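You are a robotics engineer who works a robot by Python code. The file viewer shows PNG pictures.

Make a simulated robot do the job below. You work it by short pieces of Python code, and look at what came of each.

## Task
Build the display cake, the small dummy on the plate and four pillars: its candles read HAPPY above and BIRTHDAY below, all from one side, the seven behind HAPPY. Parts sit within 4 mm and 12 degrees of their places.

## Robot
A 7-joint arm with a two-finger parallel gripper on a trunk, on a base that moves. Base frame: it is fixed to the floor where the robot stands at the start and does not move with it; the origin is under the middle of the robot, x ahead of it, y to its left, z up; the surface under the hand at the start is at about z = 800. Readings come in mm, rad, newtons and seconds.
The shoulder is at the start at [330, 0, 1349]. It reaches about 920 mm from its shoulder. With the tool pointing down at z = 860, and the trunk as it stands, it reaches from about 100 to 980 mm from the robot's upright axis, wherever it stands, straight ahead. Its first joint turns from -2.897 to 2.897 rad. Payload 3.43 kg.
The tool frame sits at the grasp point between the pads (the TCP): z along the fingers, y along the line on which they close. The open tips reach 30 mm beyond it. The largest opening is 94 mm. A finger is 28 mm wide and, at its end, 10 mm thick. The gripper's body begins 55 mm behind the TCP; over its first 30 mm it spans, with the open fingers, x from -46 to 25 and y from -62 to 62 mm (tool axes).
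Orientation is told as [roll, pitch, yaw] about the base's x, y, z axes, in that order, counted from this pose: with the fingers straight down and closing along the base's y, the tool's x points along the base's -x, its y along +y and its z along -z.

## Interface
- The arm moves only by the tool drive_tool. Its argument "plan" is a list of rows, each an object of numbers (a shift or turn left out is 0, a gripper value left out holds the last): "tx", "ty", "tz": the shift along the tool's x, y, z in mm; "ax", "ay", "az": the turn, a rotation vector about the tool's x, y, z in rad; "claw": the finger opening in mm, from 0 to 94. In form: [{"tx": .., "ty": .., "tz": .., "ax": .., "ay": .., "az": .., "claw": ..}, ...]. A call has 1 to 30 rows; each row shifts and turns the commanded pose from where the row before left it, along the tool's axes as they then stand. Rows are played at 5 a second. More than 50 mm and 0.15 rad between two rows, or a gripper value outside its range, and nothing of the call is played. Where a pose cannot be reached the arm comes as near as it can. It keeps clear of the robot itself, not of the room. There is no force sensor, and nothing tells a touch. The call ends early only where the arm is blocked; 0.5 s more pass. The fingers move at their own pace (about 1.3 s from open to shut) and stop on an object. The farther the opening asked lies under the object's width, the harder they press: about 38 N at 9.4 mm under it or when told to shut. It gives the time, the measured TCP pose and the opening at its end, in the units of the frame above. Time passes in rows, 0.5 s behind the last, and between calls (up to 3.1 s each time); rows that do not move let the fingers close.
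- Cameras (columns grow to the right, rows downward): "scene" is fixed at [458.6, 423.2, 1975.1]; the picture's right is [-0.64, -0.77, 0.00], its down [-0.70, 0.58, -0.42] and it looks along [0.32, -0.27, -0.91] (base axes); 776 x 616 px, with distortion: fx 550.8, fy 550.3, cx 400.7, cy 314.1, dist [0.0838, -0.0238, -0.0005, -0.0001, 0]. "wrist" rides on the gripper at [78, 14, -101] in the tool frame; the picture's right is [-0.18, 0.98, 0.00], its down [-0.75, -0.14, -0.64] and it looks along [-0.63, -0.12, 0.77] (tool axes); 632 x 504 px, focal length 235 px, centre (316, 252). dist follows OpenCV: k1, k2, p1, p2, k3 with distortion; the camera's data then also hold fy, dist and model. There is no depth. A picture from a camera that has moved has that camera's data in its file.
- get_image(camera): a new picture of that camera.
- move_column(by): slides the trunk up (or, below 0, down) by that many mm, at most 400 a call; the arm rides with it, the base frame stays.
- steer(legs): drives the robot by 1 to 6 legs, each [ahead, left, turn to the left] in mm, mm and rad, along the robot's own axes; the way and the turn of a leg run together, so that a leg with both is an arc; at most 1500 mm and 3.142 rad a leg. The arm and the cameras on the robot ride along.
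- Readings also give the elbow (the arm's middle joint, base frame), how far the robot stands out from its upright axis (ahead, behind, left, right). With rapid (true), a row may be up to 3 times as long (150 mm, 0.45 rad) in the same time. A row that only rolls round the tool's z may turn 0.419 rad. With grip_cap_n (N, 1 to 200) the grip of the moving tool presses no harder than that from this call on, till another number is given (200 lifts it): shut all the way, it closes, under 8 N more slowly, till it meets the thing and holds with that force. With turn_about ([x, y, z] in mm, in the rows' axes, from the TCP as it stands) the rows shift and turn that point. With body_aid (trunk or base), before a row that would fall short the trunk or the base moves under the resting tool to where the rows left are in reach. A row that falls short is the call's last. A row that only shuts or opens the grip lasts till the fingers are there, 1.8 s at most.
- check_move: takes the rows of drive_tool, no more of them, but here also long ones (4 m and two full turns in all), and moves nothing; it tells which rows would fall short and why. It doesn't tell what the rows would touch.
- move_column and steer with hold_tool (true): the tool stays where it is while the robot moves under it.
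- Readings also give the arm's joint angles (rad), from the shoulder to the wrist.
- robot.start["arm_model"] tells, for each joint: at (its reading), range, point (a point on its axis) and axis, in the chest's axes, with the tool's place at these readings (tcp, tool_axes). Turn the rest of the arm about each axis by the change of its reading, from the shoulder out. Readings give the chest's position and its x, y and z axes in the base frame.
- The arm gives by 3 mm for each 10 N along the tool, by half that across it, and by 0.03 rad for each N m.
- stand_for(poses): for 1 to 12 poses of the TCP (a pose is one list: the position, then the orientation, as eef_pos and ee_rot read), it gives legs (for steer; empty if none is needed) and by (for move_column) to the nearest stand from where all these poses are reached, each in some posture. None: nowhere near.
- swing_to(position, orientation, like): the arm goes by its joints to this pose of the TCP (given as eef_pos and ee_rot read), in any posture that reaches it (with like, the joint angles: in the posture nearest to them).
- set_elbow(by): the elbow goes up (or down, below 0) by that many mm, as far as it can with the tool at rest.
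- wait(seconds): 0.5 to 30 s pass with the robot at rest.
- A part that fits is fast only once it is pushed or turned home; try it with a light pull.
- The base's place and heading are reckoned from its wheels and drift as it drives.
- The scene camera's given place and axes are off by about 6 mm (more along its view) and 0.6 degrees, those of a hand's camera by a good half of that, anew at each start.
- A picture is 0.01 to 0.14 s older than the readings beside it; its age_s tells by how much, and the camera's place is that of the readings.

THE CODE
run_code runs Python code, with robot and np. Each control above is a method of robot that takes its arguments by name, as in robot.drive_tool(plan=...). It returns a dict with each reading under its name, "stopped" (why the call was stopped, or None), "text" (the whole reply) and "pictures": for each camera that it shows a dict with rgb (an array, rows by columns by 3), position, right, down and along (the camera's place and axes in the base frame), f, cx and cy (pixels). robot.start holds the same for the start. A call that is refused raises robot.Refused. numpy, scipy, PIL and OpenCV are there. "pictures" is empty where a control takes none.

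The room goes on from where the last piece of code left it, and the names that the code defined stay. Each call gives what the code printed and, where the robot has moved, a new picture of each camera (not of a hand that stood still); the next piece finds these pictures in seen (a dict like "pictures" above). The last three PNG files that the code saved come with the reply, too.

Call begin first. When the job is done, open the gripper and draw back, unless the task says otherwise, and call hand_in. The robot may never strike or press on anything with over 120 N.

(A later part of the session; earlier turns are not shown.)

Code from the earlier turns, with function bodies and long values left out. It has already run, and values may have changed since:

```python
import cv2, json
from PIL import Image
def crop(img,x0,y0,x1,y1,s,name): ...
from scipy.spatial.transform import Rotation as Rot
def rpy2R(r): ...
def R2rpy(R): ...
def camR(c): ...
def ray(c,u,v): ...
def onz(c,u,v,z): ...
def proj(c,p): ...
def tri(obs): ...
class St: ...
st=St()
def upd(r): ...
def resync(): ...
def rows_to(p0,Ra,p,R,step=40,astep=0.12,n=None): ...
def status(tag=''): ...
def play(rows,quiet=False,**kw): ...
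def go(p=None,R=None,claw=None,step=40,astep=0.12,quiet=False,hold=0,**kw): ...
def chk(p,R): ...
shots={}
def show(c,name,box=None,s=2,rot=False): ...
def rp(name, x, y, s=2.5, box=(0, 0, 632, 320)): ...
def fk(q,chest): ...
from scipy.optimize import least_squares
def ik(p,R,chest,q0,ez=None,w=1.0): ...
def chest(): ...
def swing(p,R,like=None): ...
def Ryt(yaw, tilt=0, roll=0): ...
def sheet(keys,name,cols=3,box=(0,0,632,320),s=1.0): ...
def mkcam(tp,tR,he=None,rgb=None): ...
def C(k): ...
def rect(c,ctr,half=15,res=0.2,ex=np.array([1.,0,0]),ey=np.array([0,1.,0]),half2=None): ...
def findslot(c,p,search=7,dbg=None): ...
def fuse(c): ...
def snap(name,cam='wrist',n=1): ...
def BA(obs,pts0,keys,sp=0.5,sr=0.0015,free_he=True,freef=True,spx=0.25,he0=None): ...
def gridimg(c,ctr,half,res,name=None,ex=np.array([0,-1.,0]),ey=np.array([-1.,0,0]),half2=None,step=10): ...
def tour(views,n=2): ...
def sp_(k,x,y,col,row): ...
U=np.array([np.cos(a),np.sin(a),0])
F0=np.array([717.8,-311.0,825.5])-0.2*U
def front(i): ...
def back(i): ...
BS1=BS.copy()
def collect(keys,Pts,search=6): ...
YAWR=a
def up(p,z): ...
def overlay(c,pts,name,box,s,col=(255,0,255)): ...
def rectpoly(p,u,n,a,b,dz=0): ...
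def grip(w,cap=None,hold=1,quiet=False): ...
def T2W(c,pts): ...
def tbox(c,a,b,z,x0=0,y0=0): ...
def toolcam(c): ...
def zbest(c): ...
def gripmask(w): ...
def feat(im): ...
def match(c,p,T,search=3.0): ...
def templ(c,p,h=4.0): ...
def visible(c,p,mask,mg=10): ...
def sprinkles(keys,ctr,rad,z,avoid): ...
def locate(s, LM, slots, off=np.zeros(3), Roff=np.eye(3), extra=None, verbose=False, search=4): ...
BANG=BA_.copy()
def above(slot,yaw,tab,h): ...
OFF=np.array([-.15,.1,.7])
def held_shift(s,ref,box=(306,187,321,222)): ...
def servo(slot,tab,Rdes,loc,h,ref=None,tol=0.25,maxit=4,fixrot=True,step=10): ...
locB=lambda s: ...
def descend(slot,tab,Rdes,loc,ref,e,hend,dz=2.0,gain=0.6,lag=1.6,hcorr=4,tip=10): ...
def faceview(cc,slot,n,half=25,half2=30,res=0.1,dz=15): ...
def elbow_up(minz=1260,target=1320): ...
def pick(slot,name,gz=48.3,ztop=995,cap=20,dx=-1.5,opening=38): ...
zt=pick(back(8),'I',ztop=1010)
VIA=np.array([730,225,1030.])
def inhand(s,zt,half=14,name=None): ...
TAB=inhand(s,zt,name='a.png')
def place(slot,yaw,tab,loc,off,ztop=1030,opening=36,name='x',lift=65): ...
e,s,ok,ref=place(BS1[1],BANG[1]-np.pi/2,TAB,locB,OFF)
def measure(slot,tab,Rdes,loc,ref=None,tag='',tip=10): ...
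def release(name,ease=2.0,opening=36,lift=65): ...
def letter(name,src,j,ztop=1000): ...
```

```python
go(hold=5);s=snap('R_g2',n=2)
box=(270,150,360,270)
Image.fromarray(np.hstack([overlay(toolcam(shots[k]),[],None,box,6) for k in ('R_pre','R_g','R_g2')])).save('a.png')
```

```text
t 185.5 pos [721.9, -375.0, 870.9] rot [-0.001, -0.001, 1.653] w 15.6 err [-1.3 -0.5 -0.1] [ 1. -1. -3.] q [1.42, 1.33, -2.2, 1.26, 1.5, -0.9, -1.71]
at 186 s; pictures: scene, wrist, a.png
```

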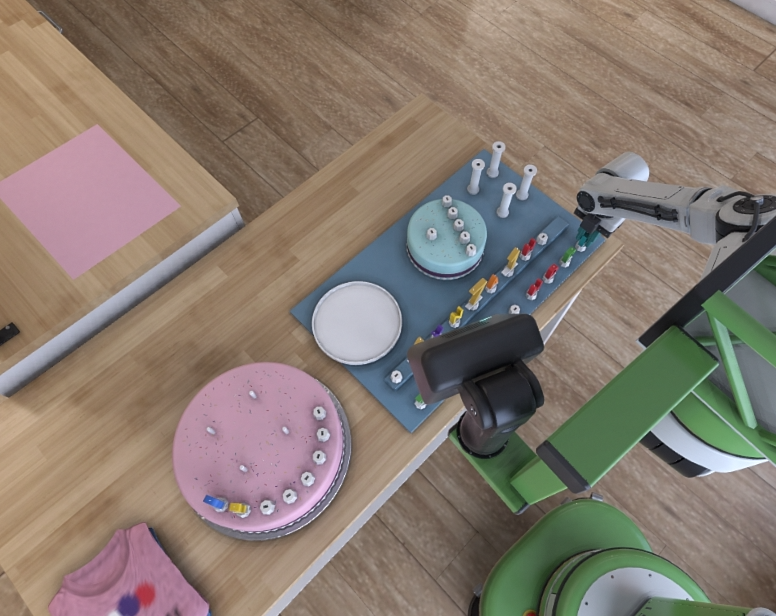

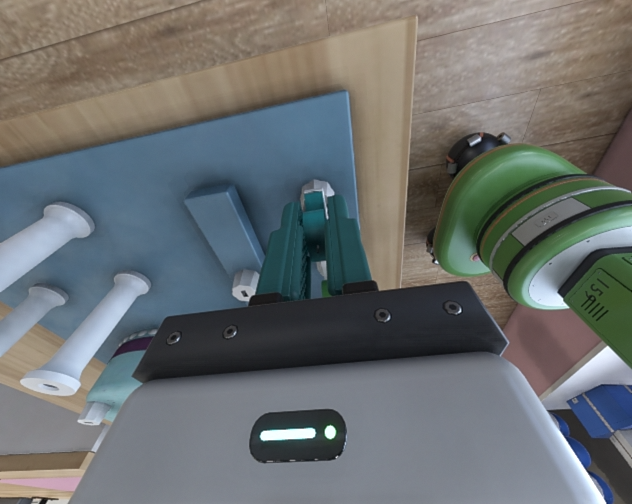

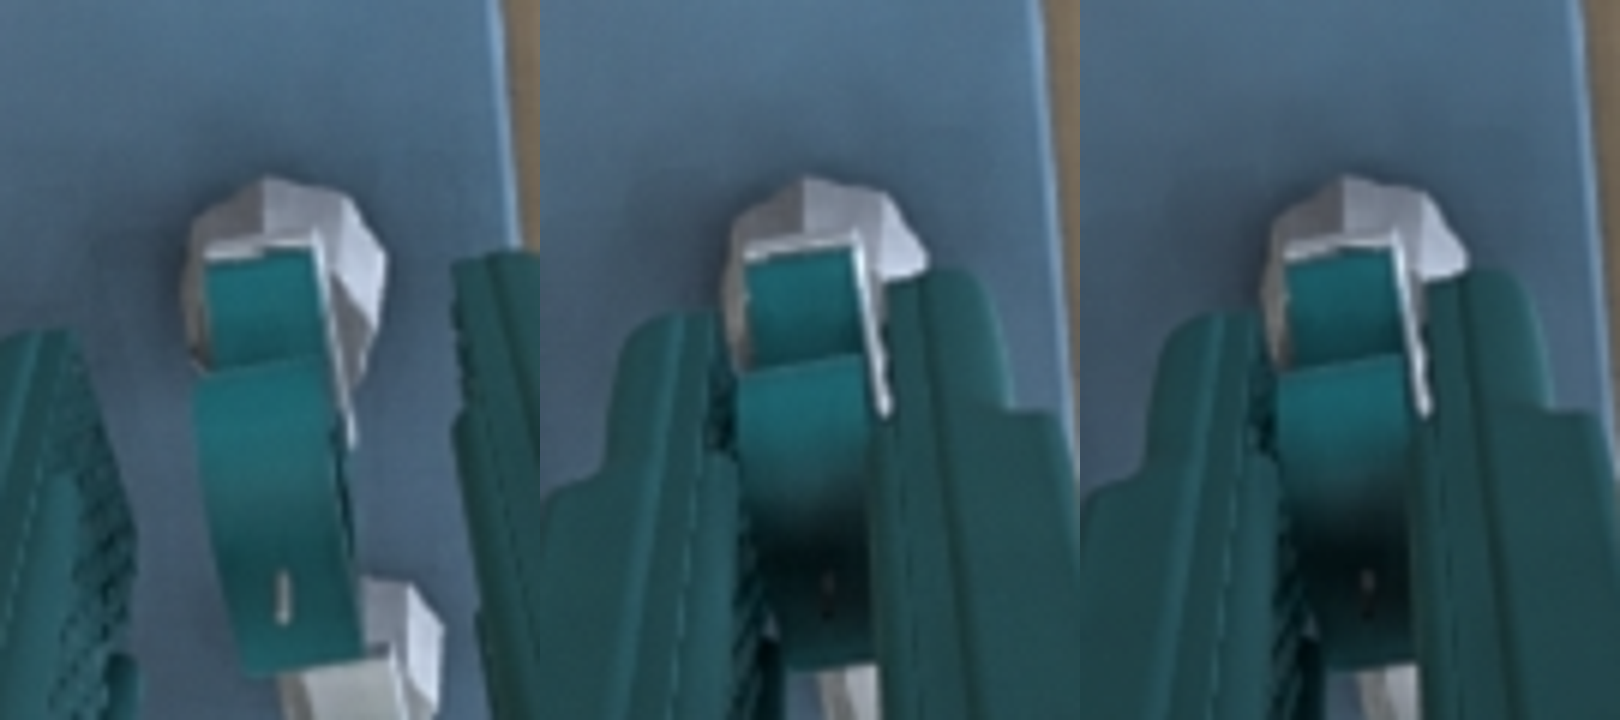

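```python
grip(30,hold=0,quiet=True)
go(st.p+st.R@np.array([0,1.6,0]),hold=2);s0=snap('R_pre2')
grip(0,20,hold=2);s1=snap('R_g3')
def apexy(s,zt=48.3):
    # side offset of the holder's near ridge in the tool frame
    im=gridimg(toolcam(s),[14.3,0,zt+16.7],6,0.05,ex=np.array([0,1.,0]),ey=np.array([-1.,0,0]),step=50).astype(float).mean(2)
    prof=im[150:200].mean(0); g=np.convolve(prof,np.r_[np.ones(10),-np.ones(10)]/10,'same')
    i=50+np.argmax(g[50:-50]); return round(float(i*0.05-6),2),round(float(g[i]))
for k in ('B_pre','B_g','I_pre','I_g','R_pre','R_g','R_pre2','R_g3'): print(k,apexy(shots[k]))
Image.fromarray(np.hstack([overlay(toolcam(shots[k]),[],None,box,6) for k in ('R_pre2','R_g3')])).save('a.png')
```

```text
t 187.0 pos [719.7, -374.0, 870.6] rot [-0.001, -0.001, 1.653] w 29.9 err [-1.9  0.6 -0.4] [ 1. -1. -3.] q [1.43, 1.33, -2.2, 1.27, 1.5, -0.9, -1.71] 
 t 188.8 pos [722.1, -375.3, 869.2] rot [0.001, -0.001, 1.653] w 15.7 err [ 0.5 -0.7 -1.8] [ 1.  1. -3.] q [1.42, 1.33, -2.2, 1.26, 1.5, -0.9, -1.71] 
B_pre (-0.8, 18)
B_g (-0.85, 19)
I_pre (-0.95, 11)
I_g (-0.85, 13)
R_pre (-0.35, 11)
R_g (-0.35, 13)
R_pre2 (-2.45, 16)
R_g3 (-2.25, 10)
at 189 s; pictures: scene, wrist, a.png
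```

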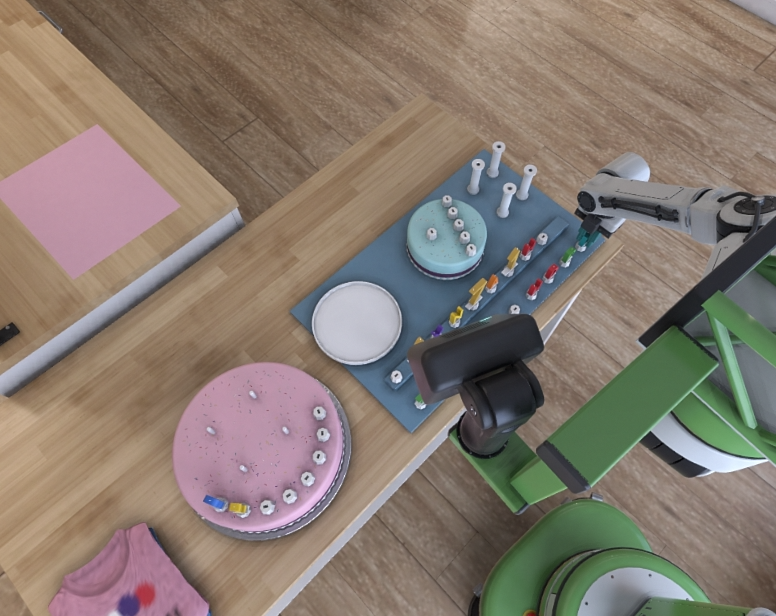

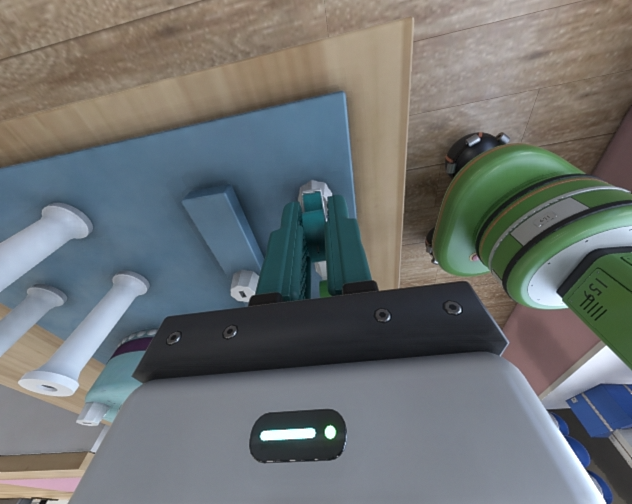

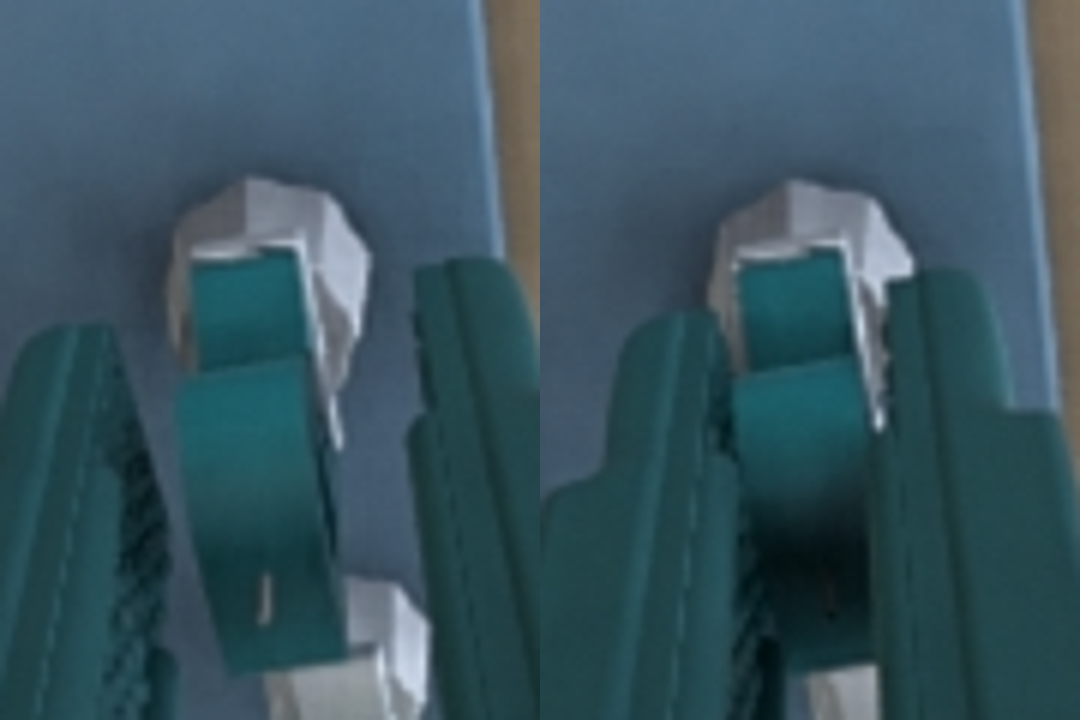

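```python
grip(30,hold=0,quiet=True)
go(st.p+st.R@np.array([0,-1.1,-3.0]),hold=2);s0=snap('R_pre4')
grip(0,20,hold=2);s1=snap('R_g4')
print(apexy(s0,51),apexy(s1,51))
box=(280,170,350,290)
Image.fromarray(np.hstack([overlay(toolcam(shots[k]),[],None,box,5.5) for k in ('B_g','I_g','R_g3','R_g4')])).save('a.png')
```

```text
t 190.4 pos [722.3, -375.3, 873.0] rot [0.0, -0.002, 1.652] w 30.6 err [-0.4 -0.8 -1. ] [ 2.  0. -4.] q [1.43, 1.34, -2.2, 1.27, 1.5, -0.91, -1.71] 
 t 192.9 pos [722.1, -373.9, 873.6] rot [-0.004, 0.001, 1.654] w 11.7 err [-0.6  0.6 -0.4] [-1. -4. -2.] q [1.43, 1.34, -2.2, 1.28, 1.49, -0.9, -1.7] 
(-1.85, 11) (-0.85, 14)
at 193 s; pictures: scene, wrist, a.png
```

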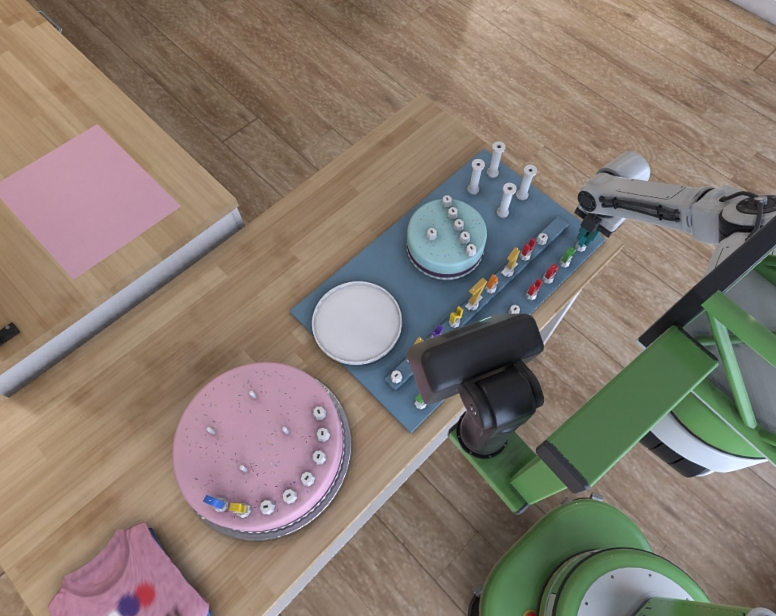

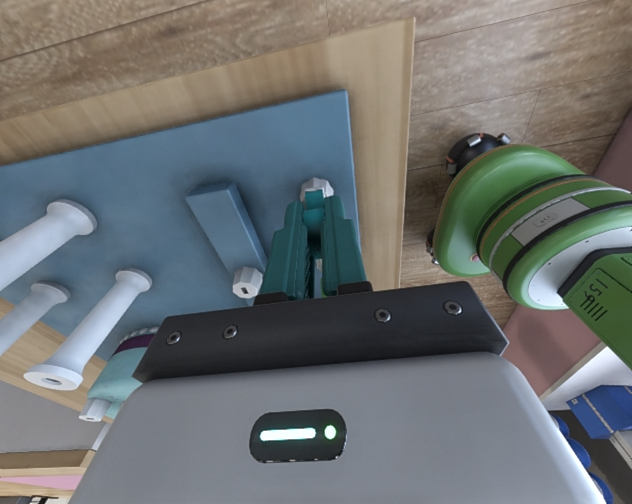

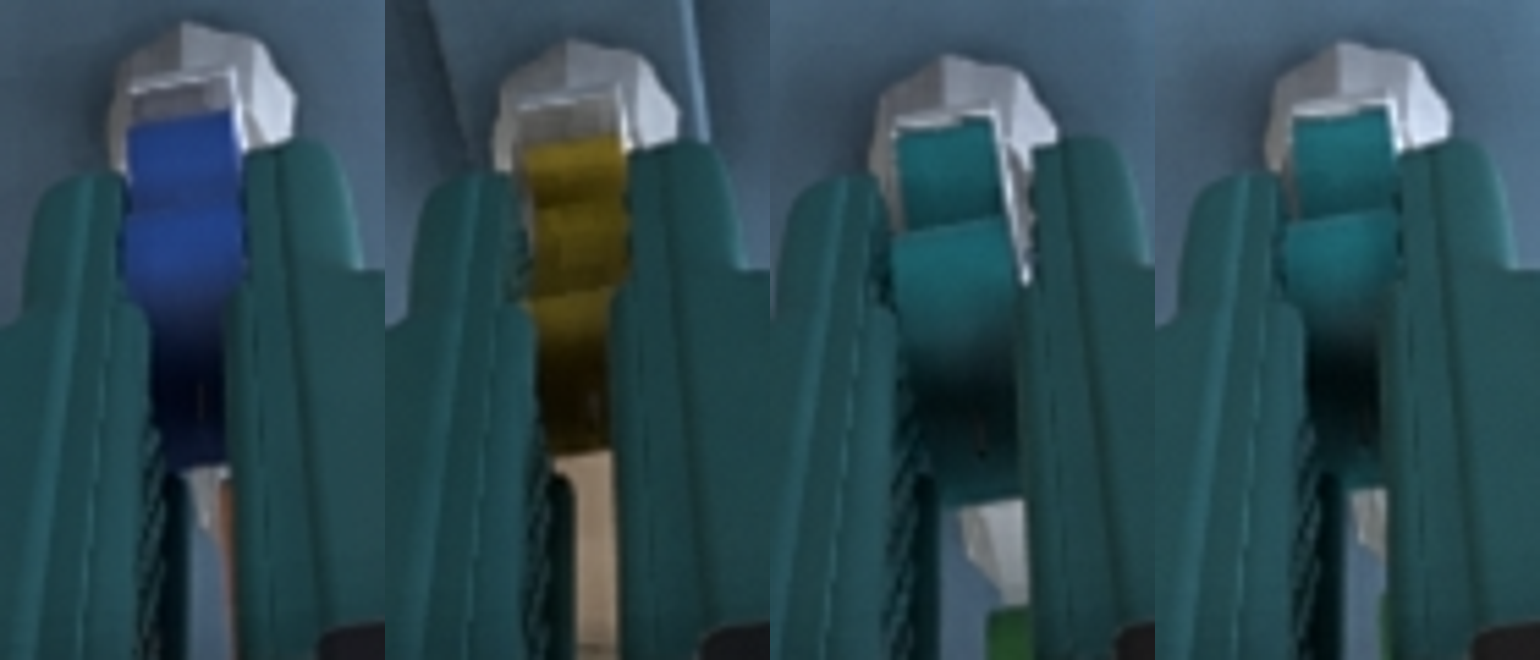

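```python
def lift_out(slot,name,s1,ztop):
    go(st.p+[0,0,20],step=5,quiet=True)
    go(st.p+[0,0,34],step=17,hold=1,quiet=True); s2=snap(name+'_l')
    f=findslot(C(s2),slot,5); print(' slot',f and f['p']-slot,'slip',held_shift(s2,s1),'w',st.r['width'])
    go(up(st.p,ztop),step=30,quiet=True)
def pick(slot,name,gz=53,ztop=1000,cap=20,dx=-0.7,opening=38):
    p=slot+U*dx
    go(up(p,ztop),Ryt(YAWR),claw=opening,quiet=True)
    go(p+[0,0,gz+35],step=35,quiet=True)
    go(p+[0,0,gz],step=12,hold=2,quiet=True); s0=snap(name+'_pre')
    grip(0,cap,hold=2,quiet=True); s1=snap(name+'_g')
    w=st.r['width']; zg=np.mean([zbest(s0),zbest(s1)])
    print(name,'width',w,'z',round(zg-slot[2],2),'err',s1['ap']-s1['cp'],apexy(s0,gz),apexy(s1,gz))
    assert 10<w<13
    lift_out(slot,name,s1,ztop)
    return zg-slot[2]
def deliver(name,zt,j):
    if st.p[1]<-100: go([760,-60,1020],quiet=True)
    go(VIA,Ryt(1.3),hold=1,quiet=True);s=snap(name+'_via',n=2)
    tab=inhand(s,zt,name='a.png'); assert abs(tab[0])<4
    e,s,ok,ref=place(BS1[j],BANG[j]-np.pi/2,tab,locB,OFF,ztop=1035)
    if e[2]<2.0: release(name)
    else: print('NOT SEATED'); raise RuntimeError('not seated')
    return tab,ref
def letter(name,src,j,ztop=1003):
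    go(VIA,Ryt(1.5),quiet=True);elbow_up()
    if src[1]<-100: go([760,-60,1020],Ryt(YAWR),quiet=True)
    zt=pick(src,name,ztop=ztop)
    return deliver(name,zt,j)
zt=np.mean([zbest(s0),zbest(s1)])-822.7;print(zt)
lift_out(front(-1),'R',s1,1003)
tab,ref=deliver('R',zt,2)
```

```text
50.68537383026171
 slot [-0.8  0.7  0. ] slip (-0.25, 0.98) w 11.7
inhand x -1.58 peaks [(np.float64(-1.6), 21)]
[h23.3 x-1.3 y0.2 lag0.0 n97] [h20.4 x-0.1 y0.2 lag0.4 n96] [h18.0 x0.7 y0.4 lag0.1 n96] [h15.9 x0.4 y-0.0 lag-0.1 n99] [h13.4 x0.2 y-0.1 lag-0.6 n94] [h11.9 x-0.1 y-0.2 lag-0.0 n94] [h9.7 x-0.8 y-0.0 lag-0.3 n93] [h7.6 x-0.8 y0.2 lag-0.4 n94] [h6.2 x-0.8 y0.3 lag0.2 n95] [h3.9 x-0.8 y0.5 lag-0.1 n92] [h2.5 x-0.8 y0.0 lag0.5 n90 slip0.25] [h0.3 x-0.8 y-0.0 lag0.3 n87 slip0.25] [h-1.0 x-0.8 y-0.0 lag1.0 n86 slip0.25] [h-1.0 x-0.8 y-0.0 lag1.8 n86 slip0.25] contact? 1.73 (0.25, 0.95)

released R 36.0
at 214 s; pictures: scene, wrist, a.png
```

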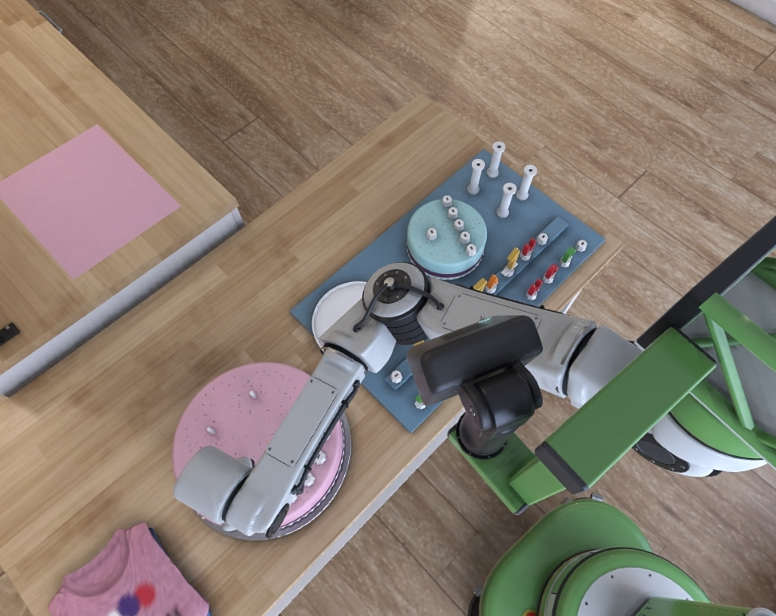

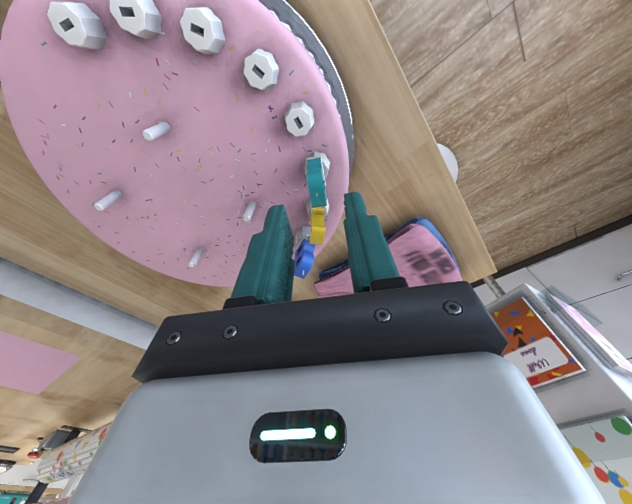

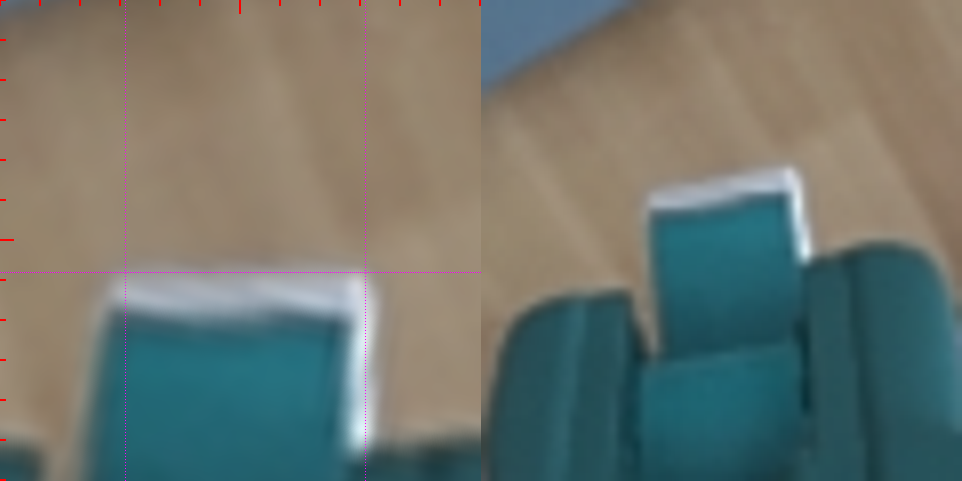

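```python
def place(slot,yaw,tab,loc,off,ztop=1030):
    Rd=Ryt(yaw);p=slot-off+[0,0,24]-Rd@tab
    go(up(p,ztop),Rd,quiet=True);go(p,Rd,step=20,hold=2,quiet=True)
    ref=snap('ref')
    e,s=servo(slot,tab,Rd,loc,20,ref,tol=0.6,maxit=3)
    e,s,ok=descend(slot,tab,Rd,loc,ref,e,-3.5,dz=2.0,gain=0.5,hcorr=13,lag=1.9)
    return e,s,ok,ref
tab,ref=letter('T',front(8),3)
import shutil; shutil.copy('a.png','b.png')
tab,ref=letter('H',front(2),4)
```

```text
T width 11.5 z 52.85 err [-0.8  0.5 -0.5] (-0.25, 20) (-0.2, 12)
 slot [-0.3 -0.2  0. ] slip (-0.25, 0.96) w 11.5
inhand x -0.72 peaks [(np.float64(-0.8), 22)]
[h22.4 x-0.7 y-0.2 lag-0.9 n95] [h20.9 x0.1 y-0.0 lag0.0 n93] [h18.4 x0.0 y-0.2 lag-0.5 n93] [h16.9 x-0.2 y-0.3 lag0.1 n89] [h14.5 x0.0 y-0.5 lag-0.4 n87] [h12.0 x0.0 y0.8 lag-0.9 n91] [h10.7 x-0.4 y0.2 lag-0.2 n90] [h8.6 x-0.7 y0.4 lag-0.3 n92] [h6.6 x-0.7 y0.4 lag-0.3 n88] [h5.4 x-0.7 y0.4 lag0.5 n90 slip0.25] [h3.2 x-0.7 y0.5 lag0.3 n87 slip0.25] [h1.0 x-0.8 y0.5 lag0.1 n87 slip0.25] [h-0.9 x-0.8 y0.5 lag0.2 n86 slip0.25] [h-1.6 x-0.8 y0.5 lag1.5 n82 slip0.25] contact? 1.96 (0.25, 0.94)

released T 36.3
H width 11.6 z 51.89 err [ 0.1  0.3 -2.1] (-0.1, 4) (-0.3, 9)
 slot [-0.5  0.1  0. ] slip (0.0, 0.97) w 11.6
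inhand x -1.38 peaks [(np.float64(-1.4), 20)]
[h22.5 x1.0 y0.2 lag-0.8 n93] [h20.0 x-0.4 y-0.4 lag-0.8 n91] [h18.0 x-0.8 y-0.5 lag-0.9 n93] [h15.9 x-0.5 y-0.6 lag-0.9 n90] [h13.6 x-0.4 y0.4 lag-1.2 n92] [h12.2 x-0.5 y0.0 lag-0.6 n88] [h10.0 x-0.6 y-0.3 lag-0.8 n91] [h8.8 x-0.9 y0.5 lag-0.1 n87 slip0.25] [h6.0 x-0.9 y0.5 lag-0.9 n86] [h4.2 x-0.9 y0.5 lag-0.7 n86 slip0.25] [h1.6 x-0.9 y0.5 lag-1.2 n82 slip0.25] [h-0.1 x-0.9 y0.5 lag-0.9 n85 slip0.25] [h-1.7 x-0.9 y0.6 lag-0.5 n81 slip0.25] [h-2.2 x-0.9 y0.6 lag1.0 n83 slip0.25] [h-2.1 x-0.9 y0.5 lag2.5 n80 slip0.25] contact? 3.38 (0.25, 0.97)

released H 36.0
at 271 s; pictures: scene, wrist, b.png, a.png
```

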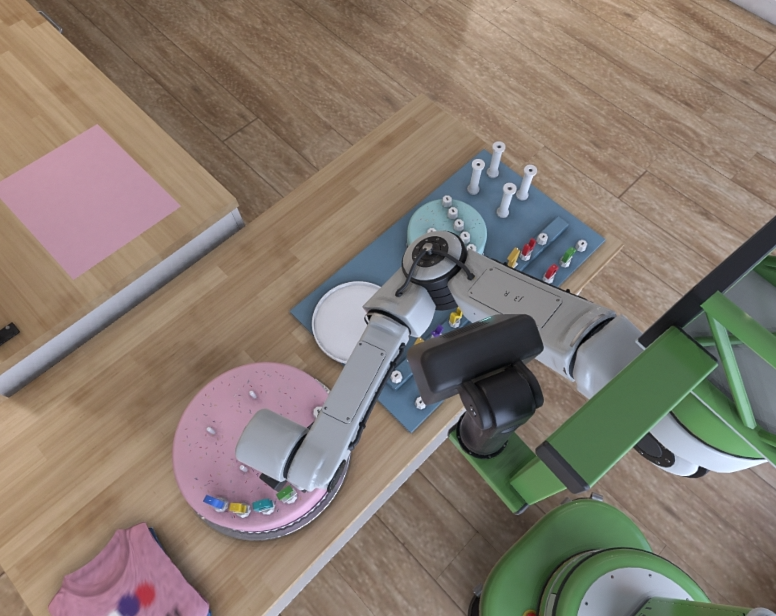

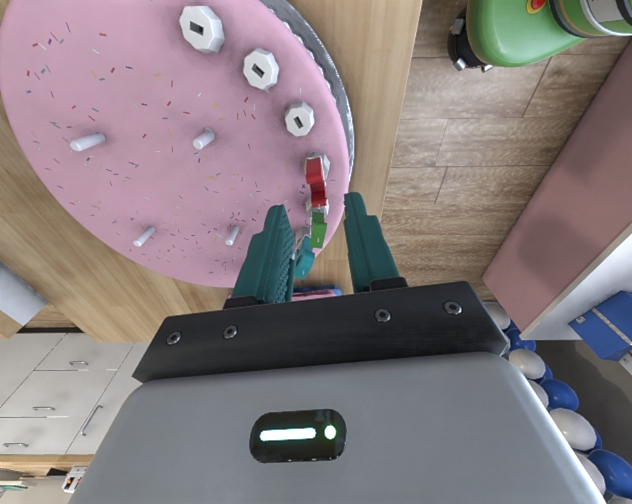

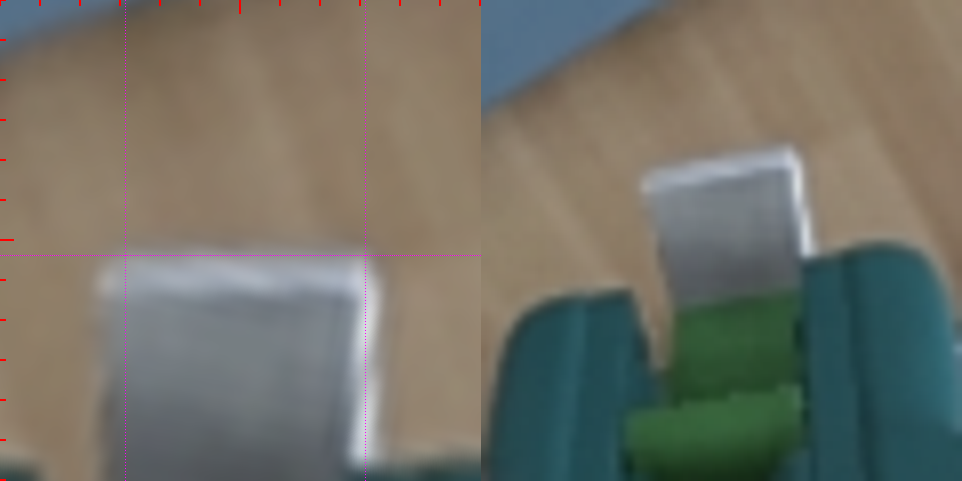

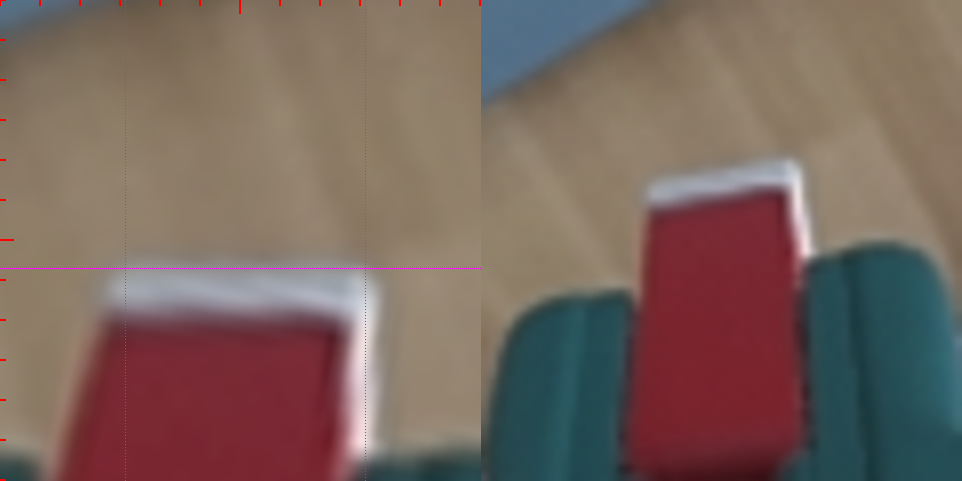

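```python
F0[2]=824.0
tab,ref=letter('D',front(1),5); shutil.copy('a.png','b.png')
tab,ref=letter('A',front(4),6); shutil.copy('a.png','c.png')
tab,ref=letter('Y',front(6),7,ztop=995)
```

```text
D width 11.5 z 52.23 err [-0.6 -0.4 -1.5] (-0.85, 12) (-0.4, 10)
 slot [-1.3 -0.8  0. ] slip (-0.25, 0.99) w 11.5
inhand x -1.28 peaks [(np.float64(-1.3), 23)]
[h21.4 x-0.2 y-0.5 lag-1.9 n97] [h19.8 x0.1 y0.5 lag-2.1 n98] [h18.0 x0.3 y0.1 lag-2.0 n96] [h15.4 x0.0 y0.2 lag-2.5 n92] [h14.0 x0.1 y-0.2 lag-1.9 n92] [h11.8 x0.1 y0.7 lag-2.2 n94] [h10.1 x-0.5 y0.3 lag-1.8 n93] [h8.3 x-0.5 y0.5 lag-1.7 n90 slip0.25] [h5.9 x-0.4 y0.5 lag-2.0 n89 slip0.25] [h3.9 x-0.5 y0.2 lag-2.0 n90 slip0.25] [h2.1 x-0.4 y0.5 lag-1.8 n90 slip0.25] [h-0.4 x-0.4 y0.5 lag-2.3 n88 slip0.25] [h-0.9 x-0.5 y0.3 lag-0.8 n88 slip0.25] [h-0.9 x-0.4 y0.2 lag1.1 n89 slip0.25] contact? 3.11 (0.25, 0.97)

released D 35.7
A width 11.7 z 51.06 err [-0.5  0.2 -3.9] (0.3, 12) (-0.3, 15)
 slot [-0.8 -0.1  0. ] slip (-0.25, 0.98) w 11.7
inhand x -0.93 peaks [(np.float64(-1.0), 23)]
[h20.9 x-0.4 y0.8 lag-2.4 n96] [h21.0 x-0.4 y-0.0 lag-1.3 n98] [h19.4 x0.1 y-0.2 lag-1.9 n93] [h17.6 x0.3 y-0.3 lag-1.8 n95] [h15.8 x-0.2 y0.1 lag-1.5 n94] [h13.9 x0.1 y-0.6 lag-1.4 n92] [h12.0 x0.2 y0.2 lag-1.4 n94] [h10.4 x-0.7 y0.4 lag-0.9 n93] [h8.0 x-0.7 y0.1 lag-1.3 n91] [h5.9 x-0.7 y0.0 lag-1.5 n90] [h4.0 x-0.6 y0.0 lag-1.4 n90] [h1.6 x-0.6 y0.0 lag-1.8 n89] [h0.4 x-0.6 y0.1 lag-1.0 n90] [h-1.3 x-0.7 y0.1 lag-0.6 n91] [h-1.4 x-0.6 y0.0 lag1.3 n91 slip0.25] contact? 3.07 (0.25, 0.99)

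released A 36.5
Y width 11.5 z 52.13 err [-1.  -1.  -1.5] (-0.45, 7) (0.3, 5)
 slot [-0.8 -0.5  0. ] slip (-0.5, 0.97) w 11.5
inhand x -1.98 peaks [(np.float64(-2.0), 18)]
[h21.3 x-0.8 y0.3 lag-2.0 n99] [h19.9 x-0.4 y0.2 lag-2.1 n99] [h18.2 x0.2 y0.1 lag-1.8 n98] [h16.6 x0.4 y-0.0 lag-1.4 n96] [h14.5 x-0.2 y0.3 lag-1.5 n97] [h12.3 x0.1 y0.3 lag-1.7 n97] [h10.9 x-0.4 y0.0 lag-1.1 n99] [h8.3 x-0.5 y-0.0 lag-1.7 n97] [h6.8 x-0.5 y-0.0 lag-1.2 n98] [h4.3 x-0.5 y-0.0 lag-1.7 n95] [h3.0 x-0.5 y-0.0 lag-1.0 n97] [h0.9 x-0.4 y0.0 lag-1.1 n96 slip0.25] [h-0.8 x-0.5 y0.0 lag-0.8 n94 slip0.25] [h-0.8 x-0.4 y-0.0 lag1.2 n95 slip0.25] contact? 2.98 (0.25, 0.97)

released Y 35.5
at 368 s; pictures: scene, wrist, b.png, c.png, a.png
```

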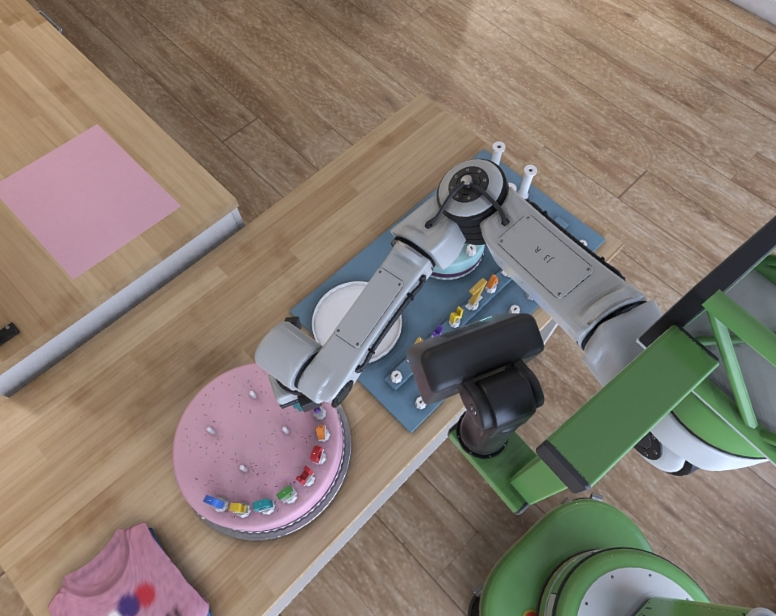

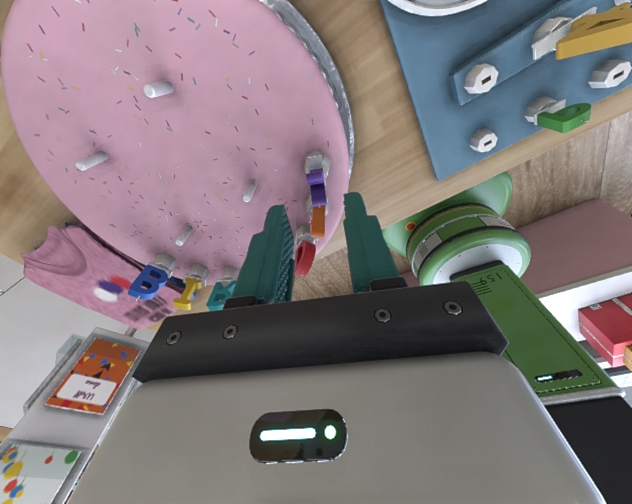

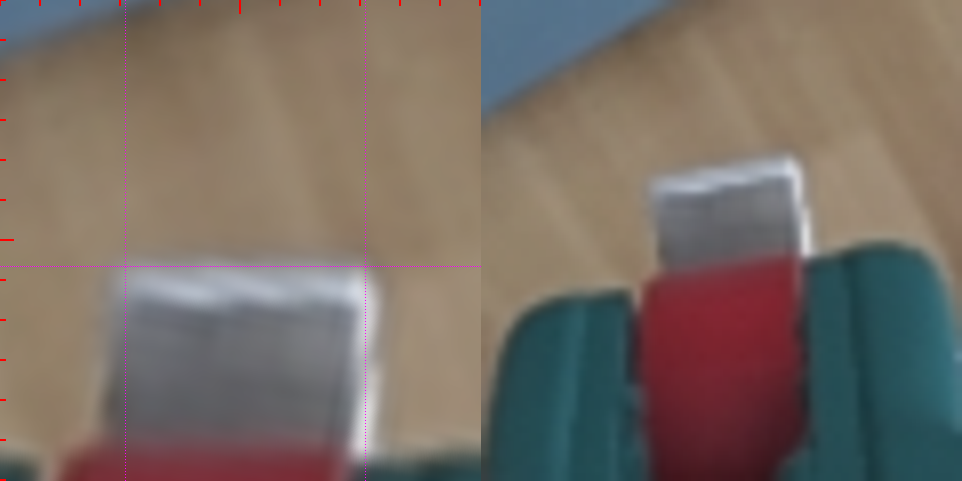

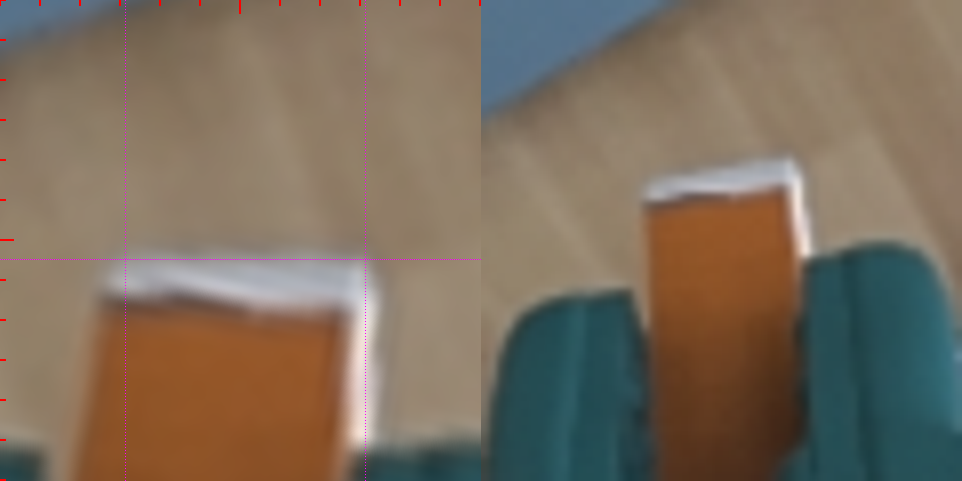

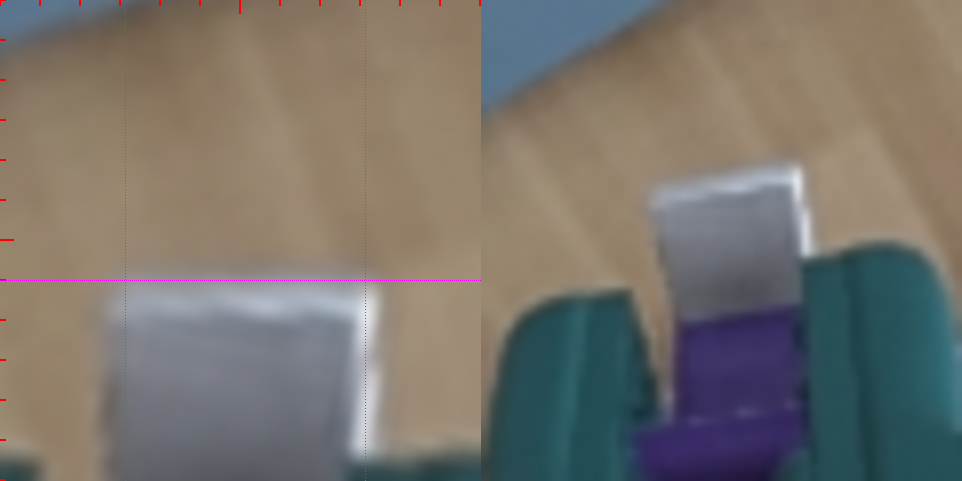

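```python
go(up(st.p,1040),quiet=True)
go([690,440,1040],Ryt(1.2),claw=94,quiet=True)
tour([('vF',[660,480,1000],0.27,-0.55,0),('vF2',[665,400,1000],0.7,-0.55,0)])
show(shots['vF'],'a.png',(100,40,560,300),3.4,True)
def edgepts(c,ctr,r,z,angs,win=5,sign=0,mask=None,ch=None):
    out=[]
    g=c['rgb'].astype(np.float32); g=g.mean(2) if ch is None else ch(g)
    ts=np.arange(-win,win+1e-6,0.1)
    for t in angs:
        d=np.array([np.cos(t),np.sin(t),0]);p=np.array([ctr[0],ctr[1],z])+r*d
        if mask is not None and not visible(c,p,mask,6): continue
        uv=proj(c,p+ts[:,None]*d).astype(np.float32)
        pr=cv2.remap(g,uv[None,:,0],uv[None,:,1],cv2.INTER_CUBIC)[0]
        gr=np.gradient(cv2.GaussianBlur(pr[None],(0,0),3)[0]);gg=np.abs(gr) if sign==0 else sign*gr
        i=np.argmax(gg[4:-4])+4
        if 4<i<len(ts)-5: out.append((t,uv[i],gg[i]))
    return out
def fitcirc(items,x0,fixz=None,fixr=None):
    def f(x):
        z=x[2] if fixz is None else fixz; r=x[3] if fixr is None else fixr
        return np.array([np.linalg.norm(onz(c,*uv,z)[:2]-x[:2])-r for c,uv in items])
    s=least_squares(f,x0,loss='cauchy',f_scale=0.4); return s.x,np.median(np.abs(s.fun))
x=np.array([911,171,826,101.]);an=np.radians(np.arange(0,360,5))
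for win in (6,3,2):
    items=[]
    for k in ('p1','p2','t4','f4','t3','Y_via','I_via','R_via'):
        c=C(k)
        for t,uv,g in edgepts(c,x[:2],x[3],x[2],an,win,-1,gripmask(shots[k]['w'])):
            d=np.array([np.cos(t),np.sin(t)]);p=x[:2]+d*x[3]
            if d@(c['position'][:2]-p)<0: items.append((c,uv))
    x,m=fitcirc(items,x);print(x,m,len(items))
PL=x.copy()
circ=lambda ctr,r,z,n=72:[np.array([ctr[0]+r*np.cos(t),ctr[1]+r*np.sin(t),z]) for t in np.linspace(0,2*np.pi,n,endpoint=False)]
i1=overlay(C('f4'),[circ(PL,PL[3],PL[2])],None,(240,170,410,290),8)
Image.fromarray(i1[::-1,::-1]).save('b.png')
show(shots['s4'],'c.png',(240,190,360,275),10,True)
```

```text
vF [-0.03, 0.92, -1.92, 2.04, 0.32, -1.77, 1.85] [674.2, 133.6, 1160.5] [-0.2 -0.5 -2.8]
vF2 [0.33, 1.1, -2.24, 2.29, 0.22, -1.42, 1.55] [701.6, 16.7, 1199.8] [ 0.8 -0.9 -1.6]
[909.8 172.1 825.4 102.2] 0.3989685808184191 305
[909.8 172.1 825.4 102.2] 0.405783512195967 308
[909.8 172.1 825.4 102.2] 0.4018043898518755 308
at 376 s; pictures: scene, wrist, a.png, b.png, c.png
```

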